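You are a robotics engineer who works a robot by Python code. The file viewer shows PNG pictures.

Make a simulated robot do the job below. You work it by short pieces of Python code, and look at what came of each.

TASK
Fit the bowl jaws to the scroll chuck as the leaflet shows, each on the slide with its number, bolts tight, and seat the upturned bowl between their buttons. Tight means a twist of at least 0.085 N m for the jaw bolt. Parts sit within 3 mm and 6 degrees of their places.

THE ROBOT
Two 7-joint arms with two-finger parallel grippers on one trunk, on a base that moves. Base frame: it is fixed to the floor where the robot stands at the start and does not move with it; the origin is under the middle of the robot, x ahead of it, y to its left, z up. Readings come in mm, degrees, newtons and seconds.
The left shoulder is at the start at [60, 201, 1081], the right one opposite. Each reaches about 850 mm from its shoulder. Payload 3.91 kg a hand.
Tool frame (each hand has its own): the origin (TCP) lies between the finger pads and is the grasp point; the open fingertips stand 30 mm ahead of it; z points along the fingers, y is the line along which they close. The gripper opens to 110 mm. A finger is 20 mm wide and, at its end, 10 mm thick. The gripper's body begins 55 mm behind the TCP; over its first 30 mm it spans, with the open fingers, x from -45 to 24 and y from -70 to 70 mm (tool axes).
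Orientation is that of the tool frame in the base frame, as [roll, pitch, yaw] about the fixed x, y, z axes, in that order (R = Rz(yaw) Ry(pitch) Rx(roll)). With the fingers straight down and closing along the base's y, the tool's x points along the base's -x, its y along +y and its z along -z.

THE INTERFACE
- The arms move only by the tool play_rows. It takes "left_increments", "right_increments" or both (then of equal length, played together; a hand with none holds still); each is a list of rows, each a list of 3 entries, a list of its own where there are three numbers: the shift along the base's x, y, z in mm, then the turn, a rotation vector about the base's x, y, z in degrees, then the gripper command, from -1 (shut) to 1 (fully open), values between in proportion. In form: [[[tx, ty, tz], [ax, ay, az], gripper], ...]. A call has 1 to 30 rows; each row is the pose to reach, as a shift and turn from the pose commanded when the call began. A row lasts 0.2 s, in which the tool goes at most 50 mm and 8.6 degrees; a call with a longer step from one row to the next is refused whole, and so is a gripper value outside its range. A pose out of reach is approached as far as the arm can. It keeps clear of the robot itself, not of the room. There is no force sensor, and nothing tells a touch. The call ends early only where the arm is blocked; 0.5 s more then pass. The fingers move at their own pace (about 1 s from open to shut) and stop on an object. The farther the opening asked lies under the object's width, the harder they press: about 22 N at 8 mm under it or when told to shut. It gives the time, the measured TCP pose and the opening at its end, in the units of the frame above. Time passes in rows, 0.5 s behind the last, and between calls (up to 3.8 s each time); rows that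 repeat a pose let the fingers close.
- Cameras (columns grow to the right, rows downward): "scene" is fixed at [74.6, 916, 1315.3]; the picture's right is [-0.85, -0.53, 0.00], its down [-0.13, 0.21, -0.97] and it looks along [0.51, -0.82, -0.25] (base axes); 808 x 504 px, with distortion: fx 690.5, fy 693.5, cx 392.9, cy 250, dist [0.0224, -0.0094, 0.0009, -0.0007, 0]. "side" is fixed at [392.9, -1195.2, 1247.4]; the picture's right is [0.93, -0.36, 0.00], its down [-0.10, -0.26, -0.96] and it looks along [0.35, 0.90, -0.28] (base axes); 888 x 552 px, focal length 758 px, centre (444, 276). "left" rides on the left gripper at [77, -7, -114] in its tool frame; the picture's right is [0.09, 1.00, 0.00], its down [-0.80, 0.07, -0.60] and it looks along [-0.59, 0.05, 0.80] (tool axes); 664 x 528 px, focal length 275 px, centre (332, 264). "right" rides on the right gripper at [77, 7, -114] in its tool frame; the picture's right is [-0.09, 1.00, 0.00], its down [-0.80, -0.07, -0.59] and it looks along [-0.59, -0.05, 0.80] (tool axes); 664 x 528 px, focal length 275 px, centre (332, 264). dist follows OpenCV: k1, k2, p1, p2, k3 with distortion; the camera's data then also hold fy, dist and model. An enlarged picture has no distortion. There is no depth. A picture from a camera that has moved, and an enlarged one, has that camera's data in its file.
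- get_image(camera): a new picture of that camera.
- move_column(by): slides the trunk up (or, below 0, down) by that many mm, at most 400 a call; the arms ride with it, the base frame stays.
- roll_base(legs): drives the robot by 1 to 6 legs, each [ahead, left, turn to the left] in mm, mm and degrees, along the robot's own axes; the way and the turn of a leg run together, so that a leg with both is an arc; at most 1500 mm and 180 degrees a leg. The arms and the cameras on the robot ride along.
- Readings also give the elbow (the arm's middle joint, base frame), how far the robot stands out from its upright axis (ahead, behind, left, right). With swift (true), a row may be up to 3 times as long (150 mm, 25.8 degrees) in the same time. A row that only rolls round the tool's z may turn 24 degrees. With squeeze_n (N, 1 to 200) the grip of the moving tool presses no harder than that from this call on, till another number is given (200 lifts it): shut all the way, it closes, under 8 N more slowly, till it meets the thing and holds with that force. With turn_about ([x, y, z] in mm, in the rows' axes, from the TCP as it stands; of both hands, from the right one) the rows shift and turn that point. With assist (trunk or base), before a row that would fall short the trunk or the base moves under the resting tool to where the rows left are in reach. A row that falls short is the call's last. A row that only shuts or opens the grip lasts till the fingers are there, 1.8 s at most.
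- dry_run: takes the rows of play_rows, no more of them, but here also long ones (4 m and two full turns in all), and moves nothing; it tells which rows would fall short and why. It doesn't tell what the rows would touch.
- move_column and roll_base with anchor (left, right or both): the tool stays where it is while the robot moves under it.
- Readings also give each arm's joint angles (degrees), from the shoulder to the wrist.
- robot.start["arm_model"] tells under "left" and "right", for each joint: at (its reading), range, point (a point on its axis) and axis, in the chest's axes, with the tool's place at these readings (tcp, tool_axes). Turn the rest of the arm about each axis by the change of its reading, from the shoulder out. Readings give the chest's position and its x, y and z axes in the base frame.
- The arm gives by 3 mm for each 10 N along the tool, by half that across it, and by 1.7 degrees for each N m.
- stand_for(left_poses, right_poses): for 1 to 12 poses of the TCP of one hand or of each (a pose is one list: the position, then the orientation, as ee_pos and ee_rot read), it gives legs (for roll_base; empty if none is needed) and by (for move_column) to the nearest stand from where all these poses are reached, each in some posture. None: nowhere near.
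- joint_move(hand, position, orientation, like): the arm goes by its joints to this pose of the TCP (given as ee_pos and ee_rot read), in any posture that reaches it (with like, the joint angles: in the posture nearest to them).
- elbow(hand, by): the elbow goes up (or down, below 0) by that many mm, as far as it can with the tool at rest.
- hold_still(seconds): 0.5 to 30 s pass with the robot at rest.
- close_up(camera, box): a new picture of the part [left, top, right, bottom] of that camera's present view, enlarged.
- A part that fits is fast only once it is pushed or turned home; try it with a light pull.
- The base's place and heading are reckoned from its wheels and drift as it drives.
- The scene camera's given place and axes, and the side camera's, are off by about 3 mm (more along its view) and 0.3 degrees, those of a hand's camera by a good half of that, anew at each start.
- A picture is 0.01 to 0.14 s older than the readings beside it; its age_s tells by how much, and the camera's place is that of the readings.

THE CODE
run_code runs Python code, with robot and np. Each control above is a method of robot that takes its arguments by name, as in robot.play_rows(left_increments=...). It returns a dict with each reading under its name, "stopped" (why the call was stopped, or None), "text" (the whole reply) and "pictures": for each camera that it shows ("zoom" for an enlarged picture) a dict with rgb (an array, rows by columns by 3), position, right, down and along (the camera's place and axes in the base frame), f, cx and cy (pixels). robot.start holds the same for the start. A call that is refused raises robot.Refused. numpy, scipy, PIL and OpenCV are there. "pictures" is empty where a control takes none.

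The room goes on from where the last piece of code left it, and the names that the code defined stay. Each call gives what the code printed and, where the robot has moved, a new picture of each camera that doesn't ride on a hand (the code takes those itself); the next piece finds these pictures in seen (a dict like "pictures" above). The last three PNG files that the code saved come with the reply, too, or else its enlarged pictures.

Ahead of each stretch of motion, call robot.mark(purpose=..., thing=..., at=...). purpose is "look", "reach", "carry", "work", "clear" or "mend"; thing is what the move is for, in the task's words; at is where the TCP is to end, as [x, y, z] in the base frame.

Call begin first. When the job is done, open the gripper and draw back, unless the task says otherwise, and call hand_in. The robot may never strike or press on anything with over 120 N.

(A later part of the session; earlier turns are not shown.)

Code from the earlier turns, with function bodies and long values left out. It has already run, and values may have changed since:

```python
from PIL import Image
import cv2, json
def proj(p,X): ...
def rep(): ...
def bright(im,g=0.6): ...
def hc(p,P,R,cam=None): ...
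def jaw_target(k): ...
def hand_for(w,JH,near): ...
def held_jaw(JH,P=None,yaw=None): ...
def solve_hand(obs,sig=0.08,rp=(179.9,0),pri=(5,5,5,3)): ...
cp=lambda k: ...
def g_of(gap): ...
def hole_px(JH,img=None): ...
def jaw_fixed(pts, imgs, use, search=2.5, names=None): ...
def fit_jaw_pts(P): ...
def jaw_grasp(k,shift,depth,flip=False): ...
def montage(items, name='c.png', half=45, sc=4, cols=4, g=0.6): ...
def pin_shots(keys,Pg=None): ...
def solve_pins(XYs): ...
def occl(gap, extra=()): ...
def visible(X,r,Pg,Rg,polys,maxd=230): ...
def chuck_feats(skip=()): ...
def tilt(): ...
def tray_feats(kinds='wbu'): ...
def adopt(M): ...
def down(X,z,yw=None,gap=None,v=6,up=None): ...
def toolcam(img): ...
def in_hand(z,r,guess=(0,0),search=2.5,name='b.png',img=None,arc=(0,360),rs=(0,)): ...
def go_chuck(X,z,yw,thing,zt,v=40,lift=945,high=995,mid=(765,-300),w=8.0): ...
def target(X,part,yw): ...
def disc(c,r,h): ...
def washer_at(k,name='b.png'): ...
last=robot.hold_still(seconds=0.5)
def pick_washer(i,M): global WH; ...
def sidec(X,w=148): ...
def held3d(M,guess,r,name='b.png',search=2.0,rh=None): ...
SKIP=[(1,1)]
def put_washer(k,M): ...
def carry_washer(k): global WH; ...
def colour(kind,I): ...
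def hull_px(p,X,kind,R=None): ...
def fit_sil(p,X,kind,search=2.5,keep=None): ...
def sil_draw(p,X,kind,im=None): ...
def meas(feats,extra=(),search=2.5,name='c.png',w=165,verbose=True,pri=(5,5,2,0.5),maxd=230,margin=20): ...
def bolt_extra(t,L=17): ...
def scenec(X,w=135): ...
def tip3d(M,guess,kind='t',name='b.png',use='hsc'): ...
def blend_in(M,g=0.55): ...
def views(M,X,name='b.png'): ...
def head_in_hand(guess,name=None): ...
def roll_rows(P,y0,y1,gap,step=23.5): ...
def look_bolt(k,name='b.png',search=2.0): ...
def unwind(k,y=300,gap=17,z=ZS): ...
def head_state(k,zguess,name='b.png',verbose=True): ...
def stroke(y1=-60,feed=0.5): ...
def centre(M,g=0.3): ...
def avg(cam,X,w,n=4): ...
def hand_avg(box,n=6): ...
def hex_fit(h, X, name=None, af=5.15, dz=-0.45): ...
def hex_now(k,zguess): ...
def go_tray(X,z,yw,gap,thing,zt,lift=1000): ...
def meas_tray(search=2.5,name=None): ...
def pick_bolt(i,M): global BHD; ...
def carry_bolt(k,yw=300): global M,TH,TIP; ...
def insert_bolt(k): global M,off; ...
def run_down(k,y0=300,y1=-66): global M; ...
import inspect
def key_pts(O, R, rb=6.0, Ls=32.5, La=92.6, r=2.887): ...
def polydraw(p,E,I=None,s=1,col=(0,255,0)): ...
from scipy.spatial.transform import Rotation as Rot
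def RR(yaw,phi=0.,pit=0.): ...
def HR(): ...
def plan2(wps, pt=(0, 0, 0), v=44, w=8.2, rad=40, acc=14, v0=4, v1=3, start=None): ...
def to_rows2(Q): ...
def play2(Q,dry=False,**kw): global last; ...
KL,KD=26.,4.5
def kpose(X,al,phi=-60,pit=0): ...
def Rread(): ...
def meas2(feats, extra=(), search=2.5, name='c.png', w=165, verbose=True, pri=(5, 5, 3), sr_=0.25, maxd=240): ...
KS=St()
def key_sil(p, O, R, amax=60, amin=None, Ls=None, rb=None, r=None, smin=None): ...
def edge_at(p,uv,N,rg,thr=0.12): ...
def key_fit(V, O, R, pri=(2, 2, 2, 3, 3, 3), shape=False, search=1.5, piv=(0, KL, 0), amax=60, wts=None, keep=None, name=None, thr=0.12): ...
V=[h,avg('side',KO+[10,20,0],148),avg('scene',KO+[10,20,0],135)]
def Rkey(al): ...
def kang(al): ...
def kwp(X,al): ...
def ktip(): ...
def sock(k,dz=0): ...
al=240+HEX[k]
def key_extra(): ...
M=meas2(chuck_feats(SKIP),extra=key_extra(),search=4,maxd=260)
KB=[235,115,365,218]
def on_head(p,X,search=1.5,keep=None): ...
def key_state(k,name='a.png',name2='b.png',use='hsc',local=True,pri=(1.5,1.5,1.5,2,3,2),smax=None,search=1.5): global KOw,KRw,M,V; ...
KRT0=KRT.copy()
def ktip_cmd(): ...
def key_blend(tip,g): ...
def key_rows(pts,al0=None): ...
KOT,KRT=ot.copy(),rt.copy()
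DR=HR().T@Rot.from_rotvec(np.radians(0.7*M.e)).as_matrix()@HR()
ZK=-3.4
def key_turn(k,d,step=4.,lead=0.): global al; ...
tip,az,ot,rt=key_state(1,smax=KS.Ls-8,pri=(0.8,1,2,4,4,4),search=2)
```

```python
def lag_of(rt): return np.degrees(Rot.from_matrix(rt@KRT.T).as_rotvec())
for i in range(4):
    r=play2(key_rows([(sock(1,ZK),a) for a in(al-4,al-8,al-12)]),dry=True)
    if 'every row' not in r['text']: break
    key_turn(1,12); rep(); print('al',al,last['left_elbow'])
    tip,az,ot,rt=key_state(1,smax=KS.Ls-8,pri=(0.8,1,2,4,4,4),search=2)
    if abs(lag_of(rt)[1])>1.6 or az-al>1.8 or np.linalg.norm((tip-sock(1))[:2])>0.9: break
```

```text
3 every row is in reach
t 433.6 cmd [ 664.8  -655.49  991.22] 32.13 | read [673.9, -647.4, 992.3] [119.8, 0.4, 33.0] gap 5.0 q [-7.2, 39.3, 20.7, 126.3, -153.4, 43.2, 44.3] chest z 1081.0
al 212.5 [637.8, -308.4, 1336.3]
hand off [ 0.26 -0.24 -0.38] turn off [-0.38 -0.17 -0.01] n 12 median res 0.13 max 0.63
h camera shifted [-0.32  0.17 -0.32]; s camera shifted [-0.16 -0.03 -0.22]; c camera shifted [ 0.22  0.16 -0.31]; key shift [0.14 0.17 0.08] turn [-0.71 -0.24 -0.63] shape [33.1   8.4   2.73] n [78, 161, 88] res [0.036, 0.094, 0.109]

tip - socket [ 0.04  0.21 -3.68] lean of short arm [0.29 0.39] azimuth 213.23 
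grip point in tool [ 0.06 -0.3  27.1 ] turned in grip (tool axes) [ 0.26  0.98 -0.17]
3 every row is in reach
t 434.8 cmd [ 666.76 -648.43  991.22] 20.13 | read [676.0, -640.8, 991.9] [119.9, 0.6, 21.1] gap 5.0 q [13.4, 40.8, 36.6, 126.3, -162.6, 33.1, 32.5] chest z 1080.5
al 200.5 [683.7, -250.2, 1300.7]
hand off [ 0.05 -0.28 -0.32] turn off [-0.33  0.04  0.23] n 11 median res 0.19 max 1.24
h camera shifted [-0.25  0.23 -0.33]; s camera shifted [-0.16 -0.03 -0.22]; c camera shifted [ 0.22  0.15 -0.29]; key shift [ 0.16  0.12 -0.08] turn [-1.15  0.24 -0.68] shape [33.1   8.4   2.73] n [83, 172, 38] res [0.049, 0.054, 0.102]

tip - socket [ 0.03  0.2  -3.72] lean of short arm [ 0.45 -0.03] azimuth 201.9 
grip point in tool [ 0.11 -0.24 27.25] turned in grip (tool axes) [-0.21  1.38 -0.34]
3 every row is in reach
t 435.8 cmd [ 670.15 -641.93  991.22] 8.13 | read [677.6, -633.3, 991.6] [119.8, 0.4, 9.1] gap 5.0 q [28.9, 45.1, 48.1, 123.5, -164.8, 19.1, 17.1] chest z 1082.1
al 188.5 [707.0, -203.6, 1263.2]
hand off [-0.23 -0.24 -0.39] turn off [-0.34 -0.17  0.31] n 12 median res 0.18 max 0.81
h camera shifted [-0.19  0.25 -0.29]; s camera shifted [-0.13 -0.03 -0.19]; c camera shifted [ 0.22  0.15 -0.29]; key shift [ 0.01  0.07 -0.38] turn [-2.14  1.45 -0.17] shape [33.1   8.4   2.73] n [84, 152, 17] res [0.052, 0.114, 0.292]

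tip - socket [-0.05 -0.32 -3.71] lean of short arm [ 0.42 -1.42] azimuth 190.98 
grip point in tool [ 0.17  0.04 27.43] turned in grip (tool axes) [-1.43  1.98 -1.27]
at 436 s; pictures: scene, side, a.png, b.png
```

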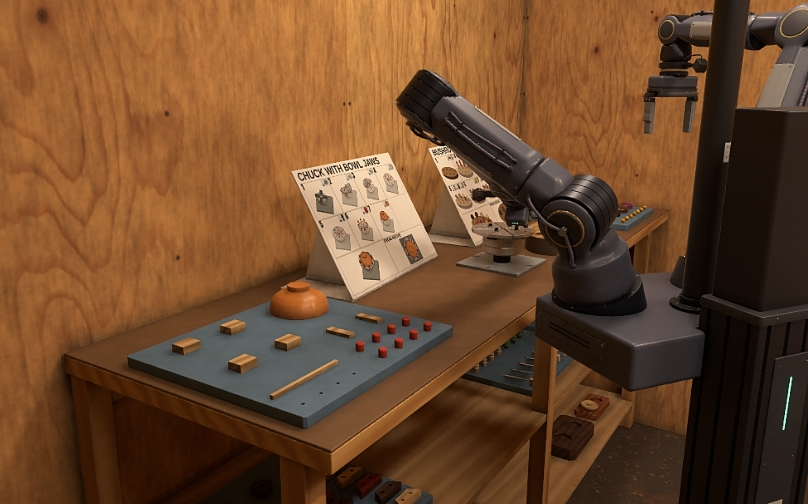

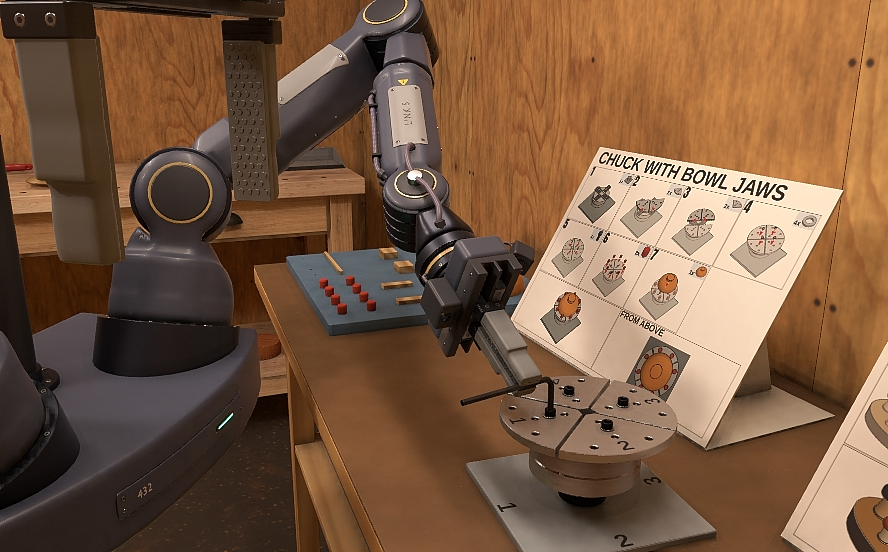

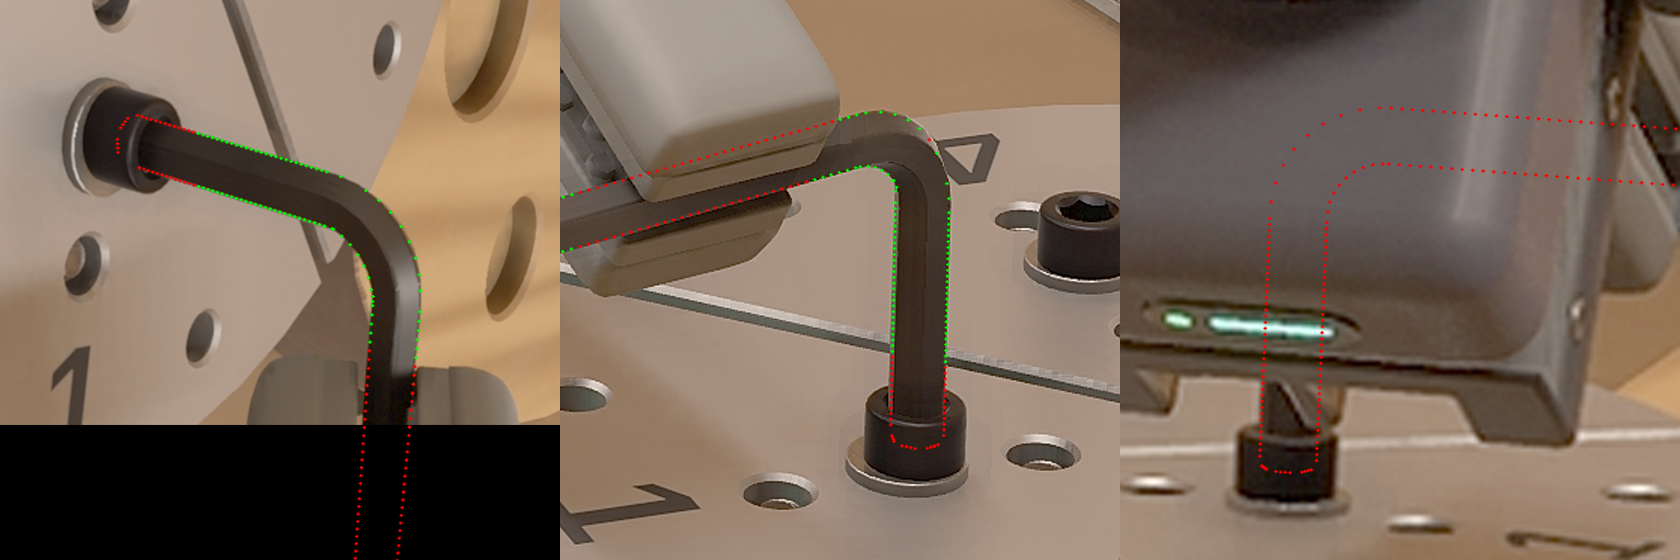

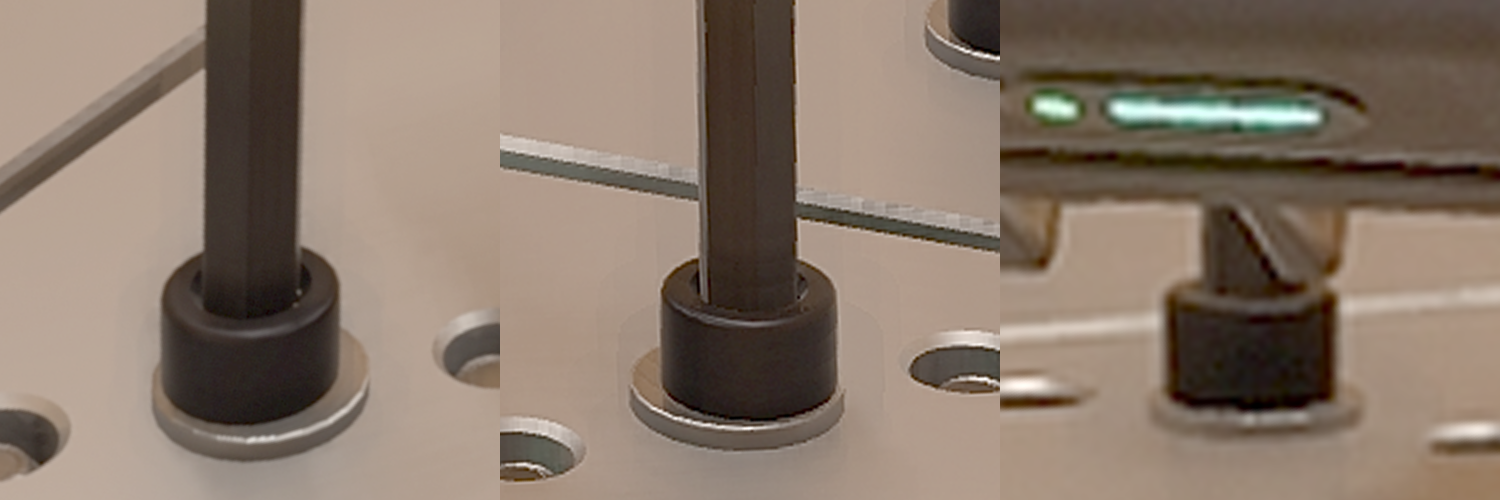

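```python
def key_out(k,k2,al2,back=5.,hover=7.,dry=False,lift=12.):
    global al
    r0=key_rows([(sock(k,ZK),al+back/2),(sock(k,ZK),al+back)]); a=al+back
    W=[kwp(sock(k,5),a),kwp(sock(k,lift),a+(al2-a)*.12),kwp(sock(k2,lift),al2-(al2-a)*.08),kwp(sock(k2,hover),al2)]
    Q=np.vstack([r0,plan2(W,pt=ktip(),rad=[2,4,3],v=22,w=7.5,acc=7,v0=2.5,v1=2,start=r0[-1])])
    r=play2(Q,dry=True)
    if dry: return
    assert 'every row' in r['text']
    play2(Q); al=al2; rep()
for a in (290,300,310,318):
    for kk in (2,3,4): print(a,kk,end=' '); key_out(1,kk,a,dry=True)
robot.mark(purpose='work',thing='jaw bolt',at=[float(a) for a in key_rows([(sock(1,-3),260)])[0][:3]])
key_out(1,1,260,lift=8,hover=7.5)
tip,az,ot,rt=key_state(1,pri=(1.5,1.5,1.5,3,3,3),search=2)
```

```text
290 2 19 every row is in reach
290 3 19 every row is in reach
290 4 19 every row is in reach
300 2 20 every row is in reach
300 3 20 every row is in reach
300 4 20 every row is in reach
310 2 22 every row is in reach
310 3 22 every row is in reach
310 4 22 every row is in reach
318 2 23 every row is in reach
318 3 23 every row is in reach
318 4 23 every row is in reach
15 every row is in reach
t 439.0 cmd [ 671.72 -682.87 1002.12] 79.63 | read [680.2, -675.7, 1001.7] [119.6, 0.1, 80.3] gap 5.0 q [-13.5, 62.8, 41.9, 102.5, -114.8, 95.5, 37.1] chest z 1082.5
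hand off [ 0.   -0.12 -0.98] turn off [-0.1  -0.68 -0.3 ] n 12 median res 0.15 max 0.64
h camera shifted [-0.3  -0.03 -0.31]; s camera shifted [-0.12 -0.   -0.13]; c camera shifted [ 0.28  0.15 -0.17]; key shift [ 0.08 -0.02  0.23] turn [-0.59  1.15 -0.87] shape [33.1   8.4   2.73] n [118, 91, 147] res [0.027, 0.083, 0.104]

tip - socket [0.62 0.11 6.94] lean of short arm [1.6 0.5] azimuth 260.32 
grip point in tool [ 0.25 -0.32 26.94] turned in grip (tool axes) [-1.12  0.98  0.1 ]
at 439 s; pictures: scene, side, a.png, b.png
```

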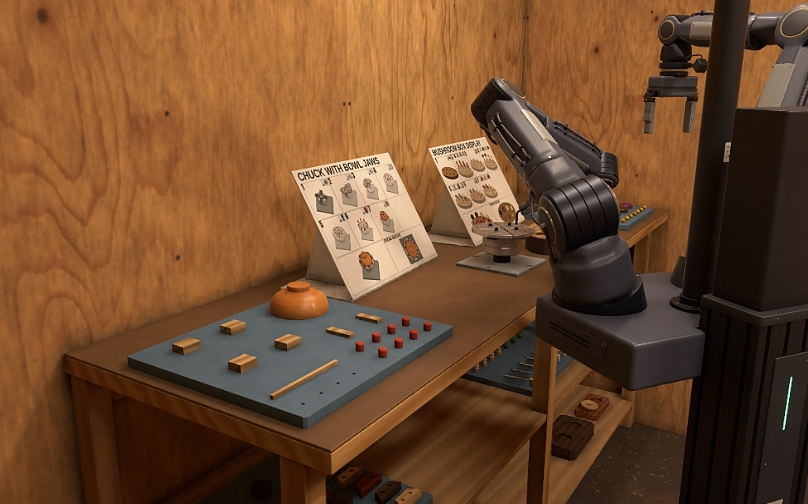

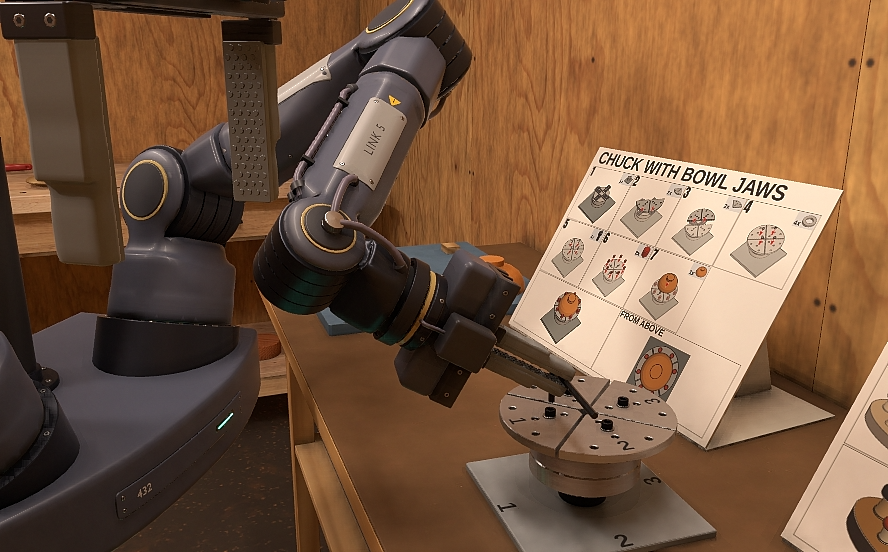

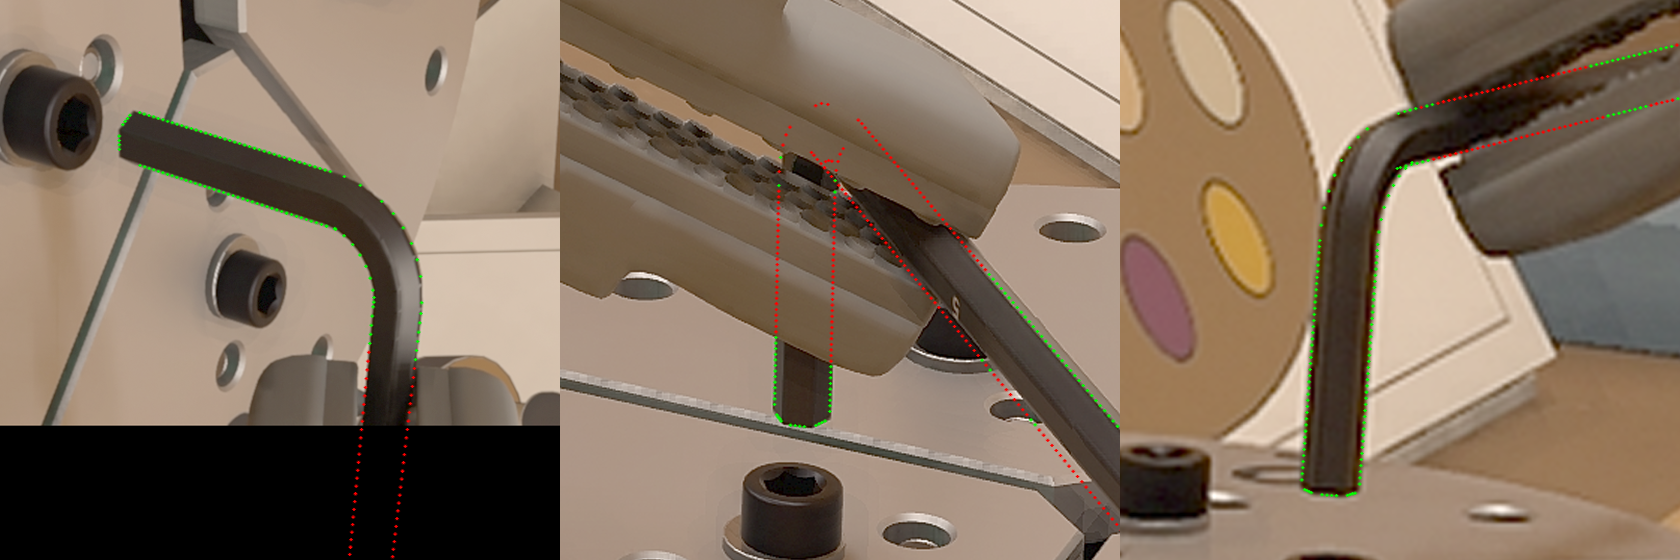

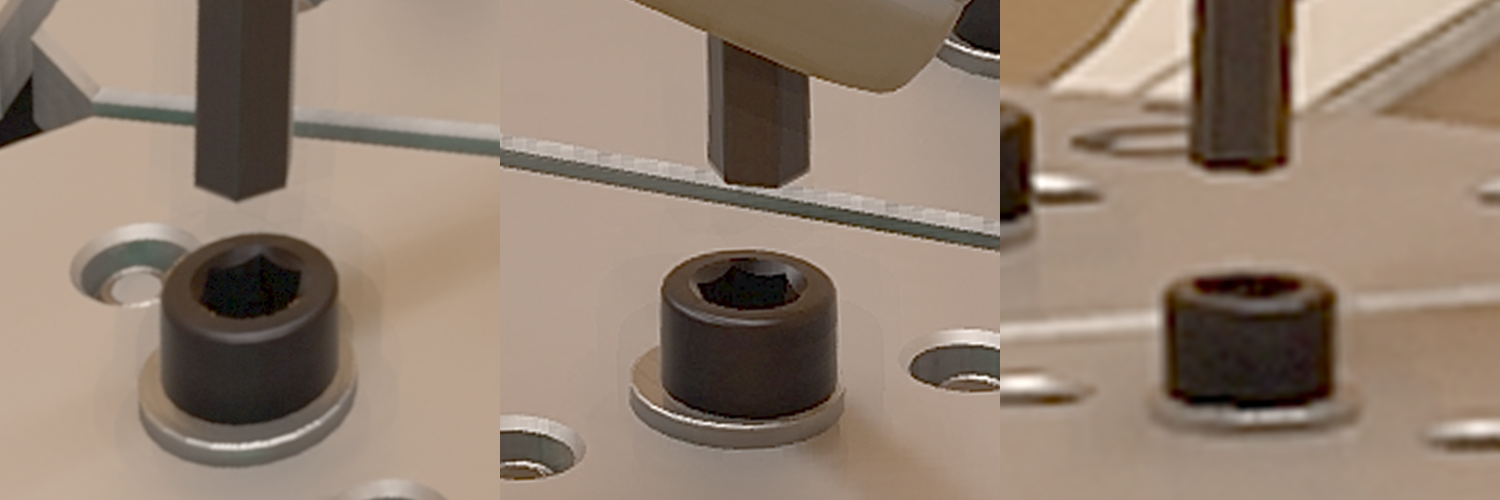

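```python
def key_update(g=0.8):
    global KOT,KRT,DR
    KOT,KRT=ot.copy(),rt.copy()
    new=HR().T@Rot.from_rotvec(np.radians(M.e)).as_matrix()@HR(); DR=Rot.from_matrix([DR,new]).mean().as_matrix()
    key_blend(tip,g)
def key_in(k,use='hsc'):
    global tip,az,ot,rt
    key_update(); z0=(tip-sock(k))[2]
    play2(key_rows([(sock(k,z),al) for z in(z0*.72,z0*.42,1.4,0.1,-1.0)]))
    tip,az,ot,rt=key_state(k,smax=KS.Ls-6,pri=(0.4,1,1,2,2,2),use=use); e=tip-sock(k)
    assert np.linalg.norm(e[:2])<1.1 and abs(lag_of(rt)[1])<1.0, 'tip is off the socket'
    key_blend(tip,0.6)
    play2(key_rows([(sock(k,z),al) for z in(-1.3,-2.4,ZK)])); rep()
    tip,az,ot,rt=key_state(k,smax=KS.Ls-8,pri=(0.4,1,1,2,2,2),use=use); e=tip-sock(k)
    assert e[2]<-2.4 and abs(lag_of(rt)[1])<1.0, 'key is not home'
    key_blend(tip,0.3)
def key_go(k,steps,lim=3.0,use='hsc'):
    global tip,az,ot,rt
    for d in steps:
        r=robot.dry_run(left_increments=to_rows2(key_rows([(sock(k,ZK),al-d*f) for f in(.25,.5,.75,1)])))
        if 'every row' not in r['text']: print(r['text']); break
        key_turn(k,d); rep()
        tip,az,ot,rt=key_state(k,smax=KS.Ls-8,pri=(0.8,1,2,4,4,4),search=2,use=use)
        print('>>> al',al,'lag',round(az-al,2),'in grip',lag_of(rt))
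        if abs(lag_of(rt)[1])>lim or az-al>lim or np.linalg.norm((tip-sock(k))[:2])>1.0 or (tip-sock(k))[2]>-2.2: break
key_in(1)
key_go(1,[16,9,9,9,9],lim=2.6)
```

```text
hand off [ 1.   -0.13 -0.13] turn off [-0.03 -0.44 -0.17] n 10 median res 0.14 max 0.53
h camera shifted [-0.39  0.04 -0.47]; s camera shifted [-0.13 -0.04 -0.22]; c camera shifted [ 0.26  0.18 -0.31]; key shift [-0.17 -0.26  0.5 ] turn [-0.03  0.18  0.18] shape [33.1   8.4   2.73] n [92, 68, 115] res [0.026, 0.054, 0.199]

tip - socket [ 0.56  0.09 -1.08] lean of short arm [ 0.06 -0.21] azimuth 260.01 
grip point in tool [ 0.5  -0.43 26.41] turned in grip (tool axes) [-1.3   0.92 -0.07]
t 441.1 cmd [ 672.3  -682.54  991.76] 79.19 | read [682.6, -675.3, 993.2] [121.1, 1.0, 79.8] gap 5.0 q [-12.0, 63.2, 42.8, 103.1, -115.1, 94.3, 37.5] chest z 1079.4
hand off [ 0.41 -0.27  0.2 ] turn off [-0.05 -0.53 -0.24] n 10 median res 0.15 max 0.54
h camera shifted [-0.38  0.02 -0.46]; s camera shifted [-0.13 -0.03 -0.19]; c camera shifted [ 0.26  0.18 -0.31]; key shift [-0.1  -0.16  0.38] turn [ 0.04 -0.03  0.11] shape [33.1   8.4   2.73] n [84, 56, 108] res [0.027, 0.079, 0.104]

tip - socket [ 0.1  -0.16 -3.15] lean of short arm [-0.04 -0.13] azimuth 259.88 
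grip point in tool [ 0.41 -0.43 26.56] turned in grip (tool axes) [-1.1   0.89  0.03]
t 442.1 cmd [ 667.5  -674.26  991.76] 63.19 | read [677.2, -667.7, 993.3] [120.9, 1.4, 64.4] gap 5.0 q [-5.7, 58.0, 44.0, 113.8, -123.8, 83.4, 33.6] chest z 1079.5
hand off [0.27 0.14 0.52] turn off [-0.55 -0.33  0.34] n 9 median res 0.11 max 0.69
h camera shifted [-0.35  0.06 -0.39]; s camera shifted [-0.17 -0.   -0.17]; c camera shifted [ 0.22  0.16 -0.31]; key shift [0.47 0.2  0.03] turn [-0.41 -1.12 -1.2 ] shape [33.1   8.4   2.73] n [81, 39, 96] res [0.041, 0.142, 0.088]

tip - socket [-0.55  0.91 -2.97] lean of short arm [-0.66  1.18] azimuth 244.9 
grip point in tool [ 0.06 -0.74 27.15] turned in grip (tool axes) [0.   1.95 0.91]
>>> al 244.0 lag 0.9 in grip [1.13 0.97 0.79]
at 442 s; pictures: scene, side, a.png, b.png
```

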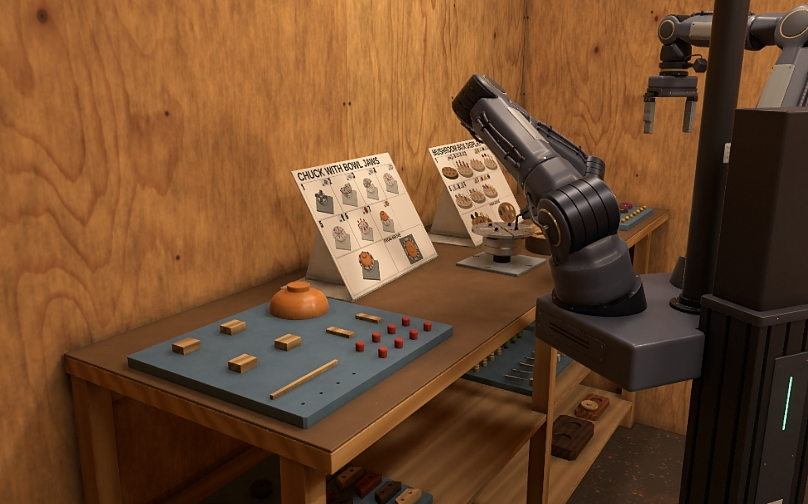

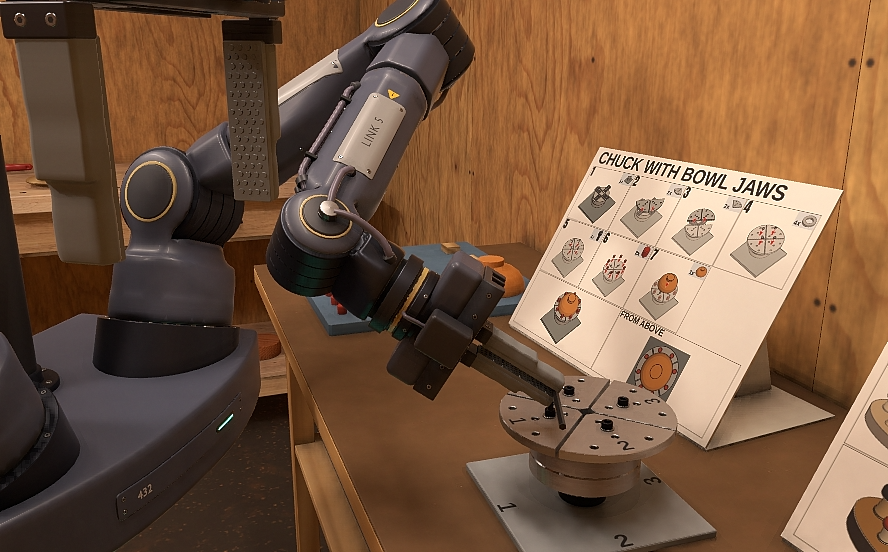

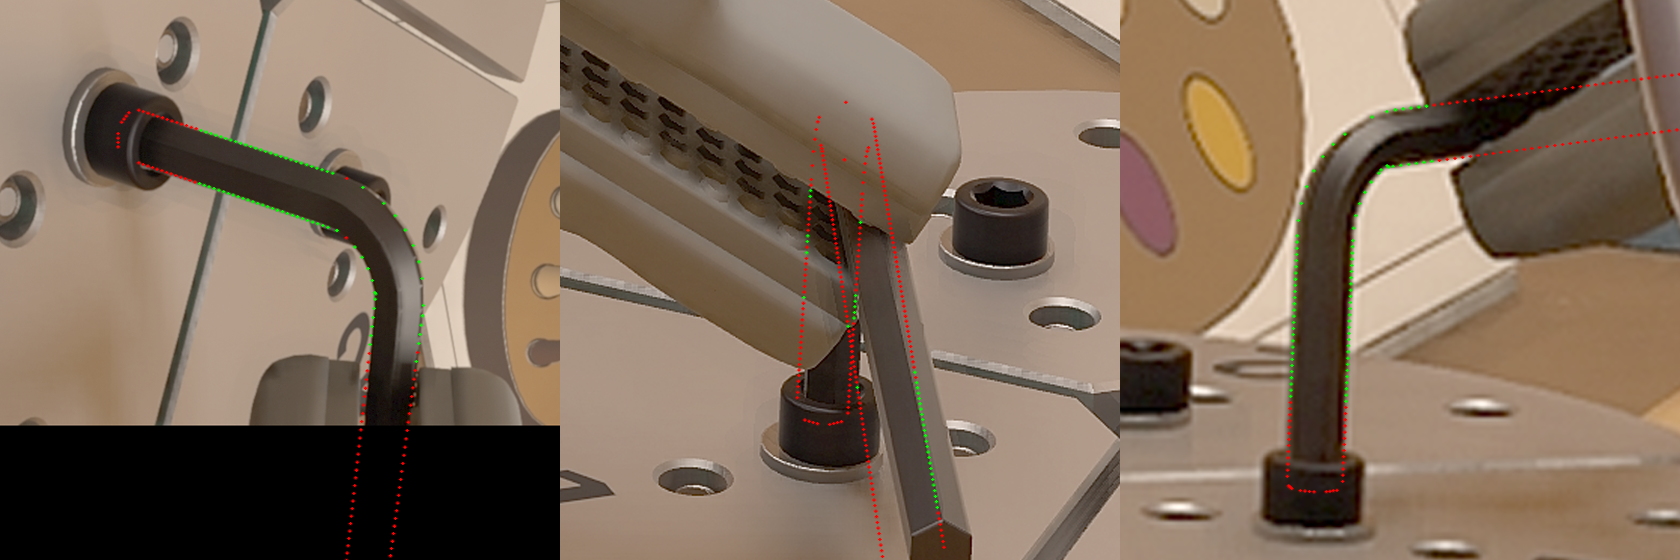

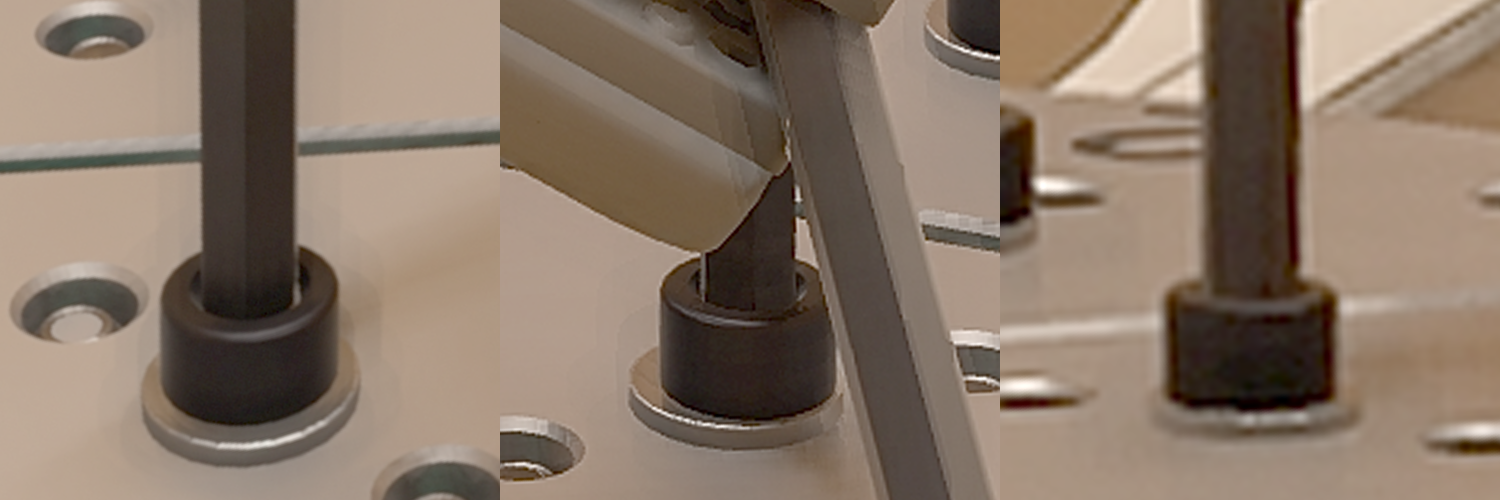

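```python
import io, contextlib
def key_score(Vs,O,R,keep):
    s=0
    for iv,p in enumerate(Vs):
        F,N,S=key_sil(p,O,R,92); P=F(); k=p['f']/((O-p['position'])@p['along']); uv=proj(p,O+P@R.T)
        e,ok=edge_at(p,uv,N,max(0.5*k,2)); ok&=keep(iv,P); d=((e-uv)*N).sum(1)/k; s+=np.exp(-(d[ok]/0.2)**2).sum()
    return s
def key_state(k,name='a.png',name2='b.png',use='hsc',pri=(1.5,1.5,1.5,2,3,2),smax=None,search=1.5,starts=(0,)):
    global M,KOw,KRw,V
    M=meas2(chuck_feats(SKIP),extra=key_extra(),search=3,maxd=260,name=None)
    X=sock(k); O=M.P+M.R@KOT; R=M.R@KRT
    sd=sidec(X+[0,0,12]); sd['rgb']=np.mean([sd['rgb']]+[sidec(X+[0,0,12])['rgb'] for _ in range(2)],0).round().astype(np.uint8)
    V={'h':hc(hand_avg(KB,3),M.P,M.R),'s':sd,'c':scenec(X+[0,0,12])}
    for v in use:
        up=proj(V[v],X+[0,0,1])-proj(V[v],X); up=(up/np.linalg.norm(up)).ravel()
        q,e=on_head(V[v],X,keep=(lambda n:n@up<0.75) if smax else None)
        if np.linalg.norm(e)<0.85: V[v]=q
        else: print(v,'head not found',e)
    def keep(iv,P):
        m=(P[:,1]<14)|((P[:,1]>42)&(use[iv]!='h'))
        return m&(P[:,0]<smax) if smax else m
    Vs=[V[v] for v in use]; C=[]
    def one(s,name):
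        Rs=Rot.from_rotvec(np.radians(s)*M.R[:,1]).as_matrix(); piv=O+R@[0,6,0]
        with contextlib.redirect_stdout(io.StringIO()):
            return key_fit(Vs,piv+Rs@(O-piv),Rs@R,pri=pri,amax=92,wts=[{'h':1,'s':.8,'c':.3}[v] for v in use],keep=keep,name=name,search=search)[:2]
    sc=[key_score(Vs,*one(s,None),keep) for s in starts] if len(starts)>1 else [0]
    KOw,KRw=one(starts[int(np.argmax(sc))],name)
    tip=KOw+KRw@[KS.Ls,0,0]; az=np.degrees(np.arctan2(KRw[1,1],KRw[0,1]))%360
    ot,rt=M.R.T@(KOw-M.P),M.R.T@KRw
    print('scores',np.round(sc),'tip - socket',tip-X,'lean',np.degrees(KRw[:2,0]),'azimuth',az.round(2),'| grip point',ot+rt@[0,KL,0],'turned in grip',np.degrees(Rot.from_matrix(rt@KRT0.T).as_rotvec()))
    if name2:
        T=[]
        for v,hw in(('h',14),('s',14),('c',14)):
            p=V[v]; kk=p['f']/((X-p['position'])@p['along']); c=proj(p,X+[0,0,2]).ravel(); up=(proj(p,X+[0,0,3]).ravel()-c); up/=np.linalg.norm(up); s=500/(2*hw*kk)
            A=s*np.array([[-up[1],up[0]],[-up[0],-up[1]]]); A=np.hstack([A,(250-A@c)[:,None]])
            T.append(cv2.warpAffine(bright(p['rgb'],.5),A,(500,500),flags=cv2.INTER_CUBIC))
        Image.fromarray(np.hstack(T)).save(name2)
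    return tip,az,ot,rt
tip,az,ot,rt=key_state(1,smax=KS.Ls-8,pri=(0.8,1,2,4,4,4),search=1.5,starts=(0,1.5,3,4.5,6),name2=None); print(al,lag_of(rt))
```

```text
hand off [0.25 0.17 0.56] turn off [-0.54 -0.32  0.33] n 9 median res 0.11 max 0.7
scores [165. 210. 210. 213. 214.] tip - socket [-0.66  1.01 -3.14] lean [-1.24  1.77] azimuth 246.25 | grip point [-0.03 -0.58 28.17] turned in grip [0.73 3.3  0.47]
244.0 [1.85 2.32 0.33]
at 442 s; pictures: a.png
```

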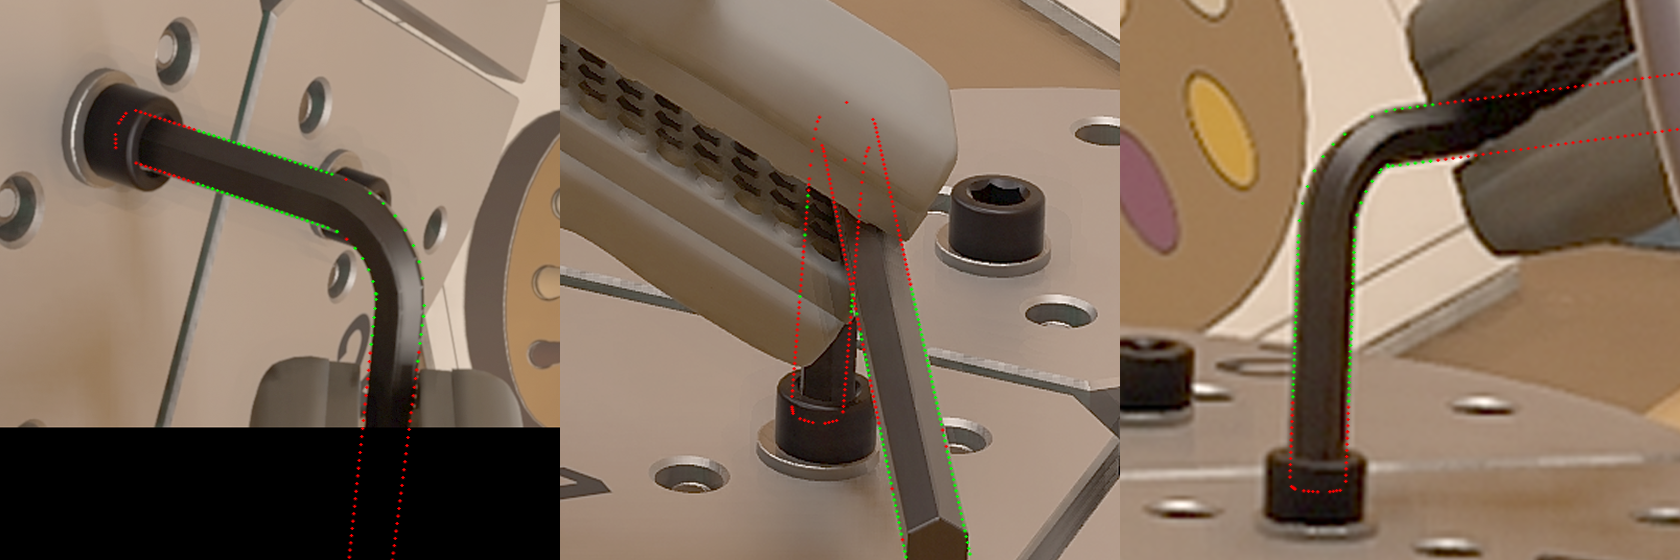

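```python
src=inspect.getsource(key_fit)
src=src.replace("name=None,thr=0.12):","name=None,thr=0.12):").replace("e=np.concatenate(E)/0.15\n","e=np.concatenate(E)/0.15; tp=((O2+R2@[KS.Ls-2,0,0]-TIE[0])[:2]/0.04 if TIE[0] is not None else np.zeros(2))\n").replace("*.5),x[:6]","*.5),tp,x[:6]")
TIE=[None]; exec(src)
def key_loaded(k,use='hsc',**kw):
    TIE[0]=sock(k)+[0.08,0.05,0]
    try: return key_state(k,smax=KS.Ls-8,pri=(0.8,1,2,4,4,4),search=1.5,starts=(0,1.5,3,5),use=use,**kw)
    finally: TIE[0]=None
tip,az,ot,rt=key_loaded(1,name2=None); print(al,lag_of(rt))
```

```text
hand off [0.26 0.14 0.52] turn off [-0.54 -0.33  0.34] n 9 median res 0.1 max 0.7
scores [166. 191. 190. 188.] tip - socket [ 0.07  0.04 -3.33] lean [ 0.04 -0.21] azimuth 246.07 | grip point [ 0.11 -0.29 27.77] turned in grip [-1.26  2.46 -0.49]
244.0 [-0.14  1.47 -0.6 ]
at 442 s; pictures: a.png
```

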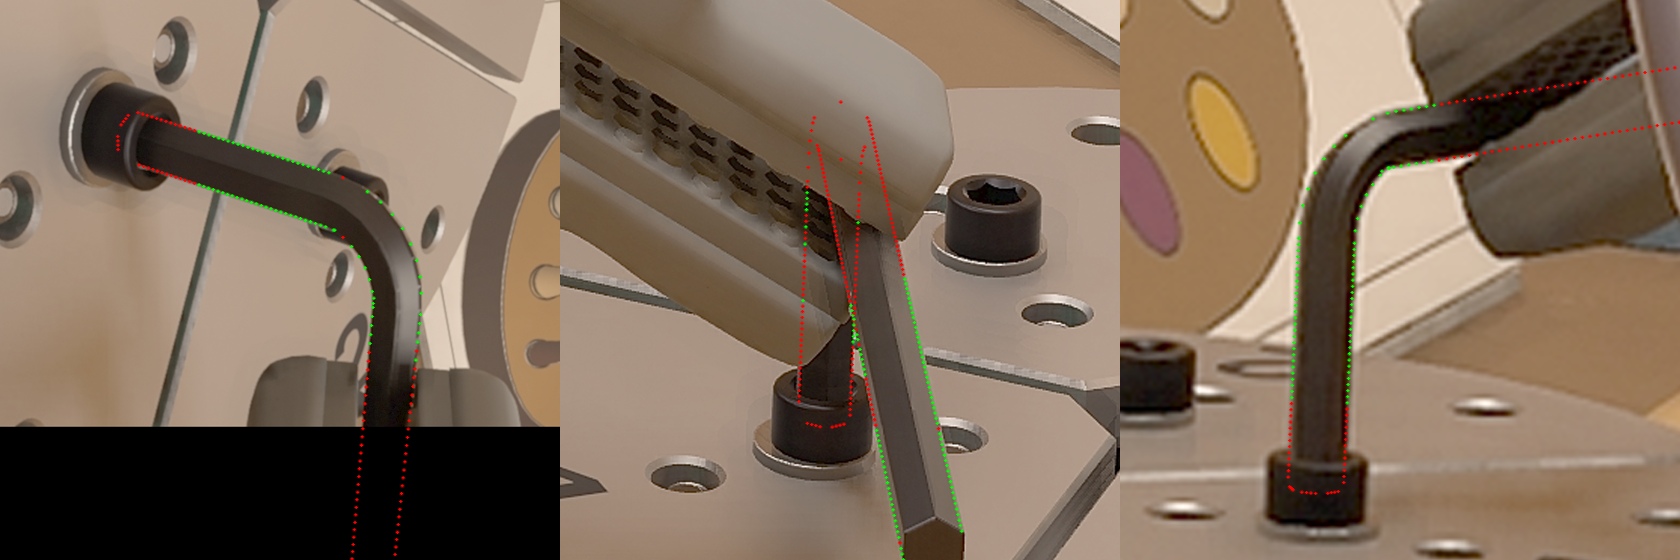

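```python
LEAD=0.
def key_turn(k,d,step=4.,lead=0.):
    global al,LEAD
    n=int(np.ceil(abs(d)/step)); A=np.linspace(al,al-d,n+1)[1:]; Ld=np.interp(al-A,[0,min(d,12)*.6],[LEAD,lead])
    play2(key_rows([(sock(k,ZK)+l*Rkey(a)[:,2],a) for a,l in zip(A,Ld)])); al=A[-1]; LEAD=lead
def key_step(k,d,lead,use='hsc',step=3.5):
    global tip,az,ot,rt
    key_turn(k,d,step=step,lead=lead); rep()
    tip,az,ot,rt=key_loaded(k,use=use); Rk_=Rkey(al)
    print('>>> al',al,'lag',round(az-al,2),'in grip',lag_of(rt),'hand held back (n)',round(float(-M.x[:3]@Rk_[:,2]),2),'lean (n)',round(float(np.degrees(KRw[:,0]@Rk_[:,2])),2))
key_step(1,7,1.3)
```

```text
t 443.0 cmd [ 665.07 -669.57  991.76] 56.19 | read [674.8, -662.5, 993.4] [121.1, 1.3, 57.0] gap 5.0 q [-2.3, 55.3, 44.1, 118.0, -128.2, 77.1, 31.4] chest z 1079.5
hand off [ 1.21 -0.69  0.29] turn off [-0.45 -0.39  0.09] n 12 median res 0.12 max 0.67
scores [157. 220. 219. 155.] tip - socket [ 0.11  0.04 -3.25] lean [ 0.79 -0.22] azimuth 239.27 | grip point [ 0.11 -0.28 27.55] turned in grip [-1.88  2.95 -0.5 ]
>>> al 237.0 lag 2.27 in grip [-0.77  1.96 -0.62] hand held back (n) 1.39 lean (n) -0.79
at 443 s; pictures: scene, side, a.png, b.png
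```

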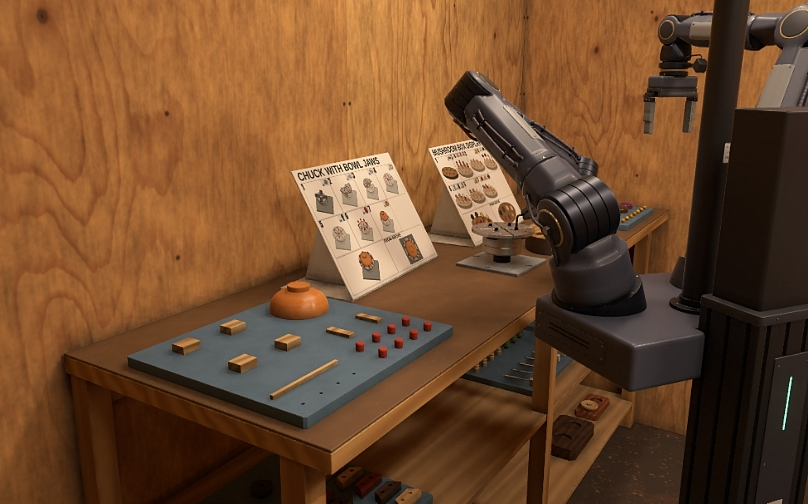

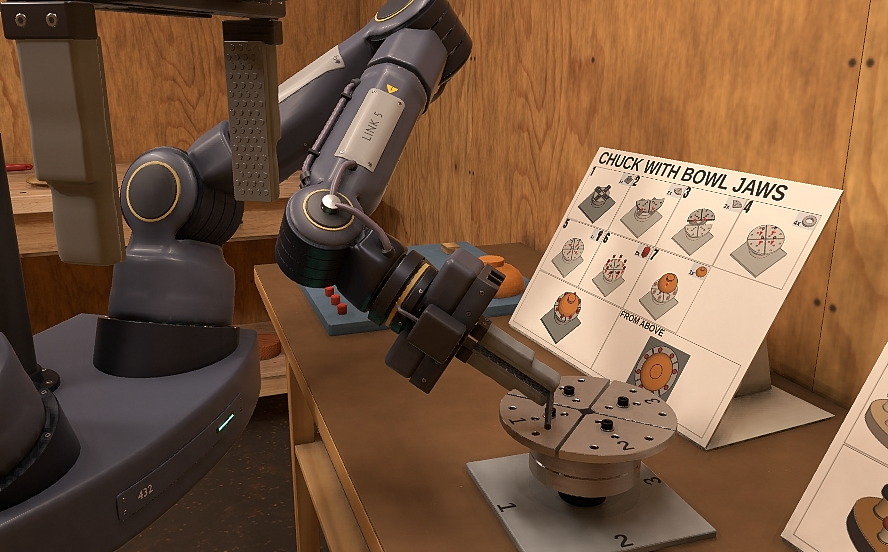

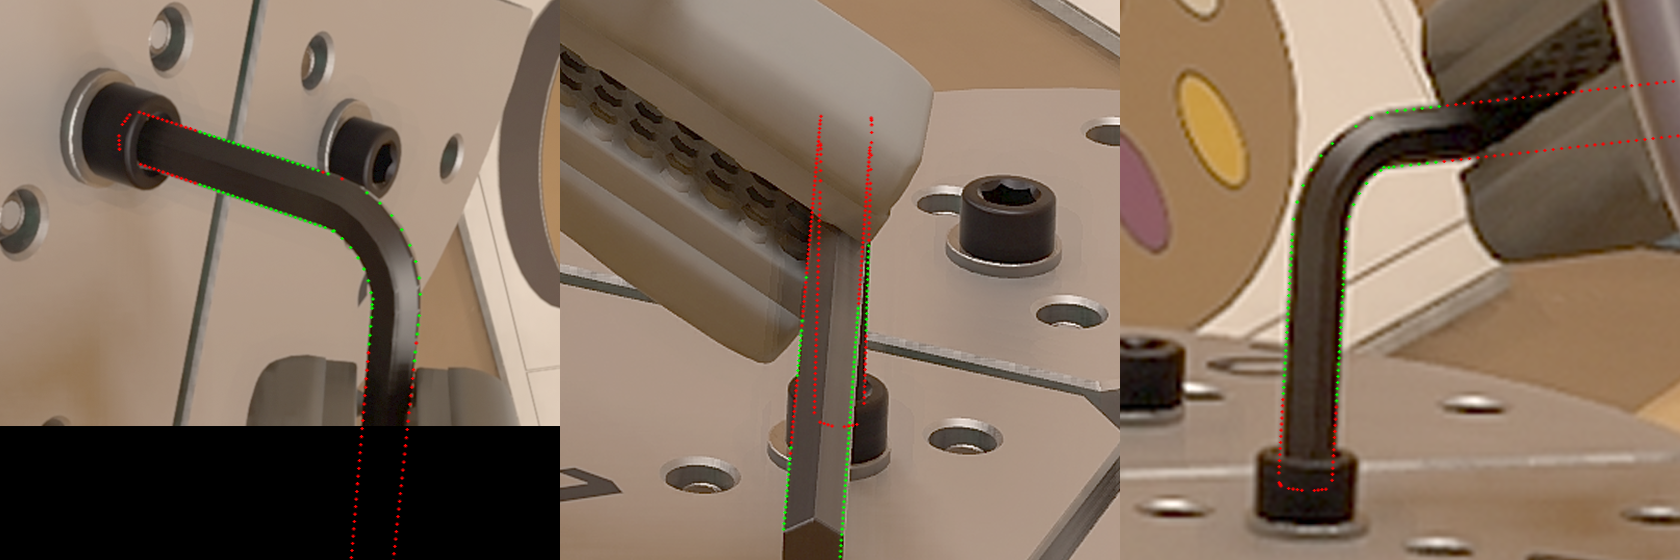

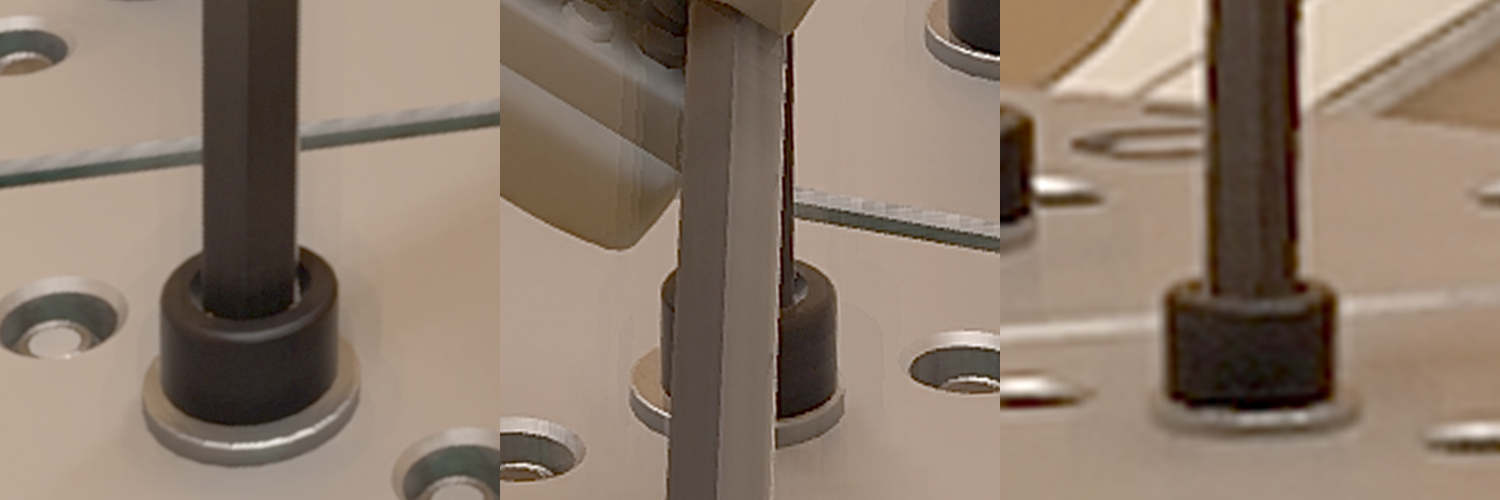

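```python
key_step(1,9,1.5)
```

```text
t 444.0 cmd [ 664.05 -663.96  991.76] 47.19 | read [673.0, -657.4, 993.1] [121.2, 1.3, 48.1] gap 5.0 q [2.8, 52.0, 44.6, 122.1, -133.7, 67.8, 28.2] chest z 1079.5
hand off [ 1.01 -0.81  0.28] turn off [-0.48 -0.08  0.09] n 11 median res 0.11 max 0.65
scores [188. 222. 222. 155.] tip - socket [ 0.1   0.04 -3.36] lean [ 1.19 -0.39] azimuth 230.39 | grip point [ 0.01 -0.31 27.77] turned in grip [-2.44  3.24 -0.22]
>>> al 228.0 lag 2.39 in grip [-1.32  2.26 -0.34] hand held back (n) 1.29 lean (n) -1.14
at 444 s; pictures: scene, side, a.png, b.png
```

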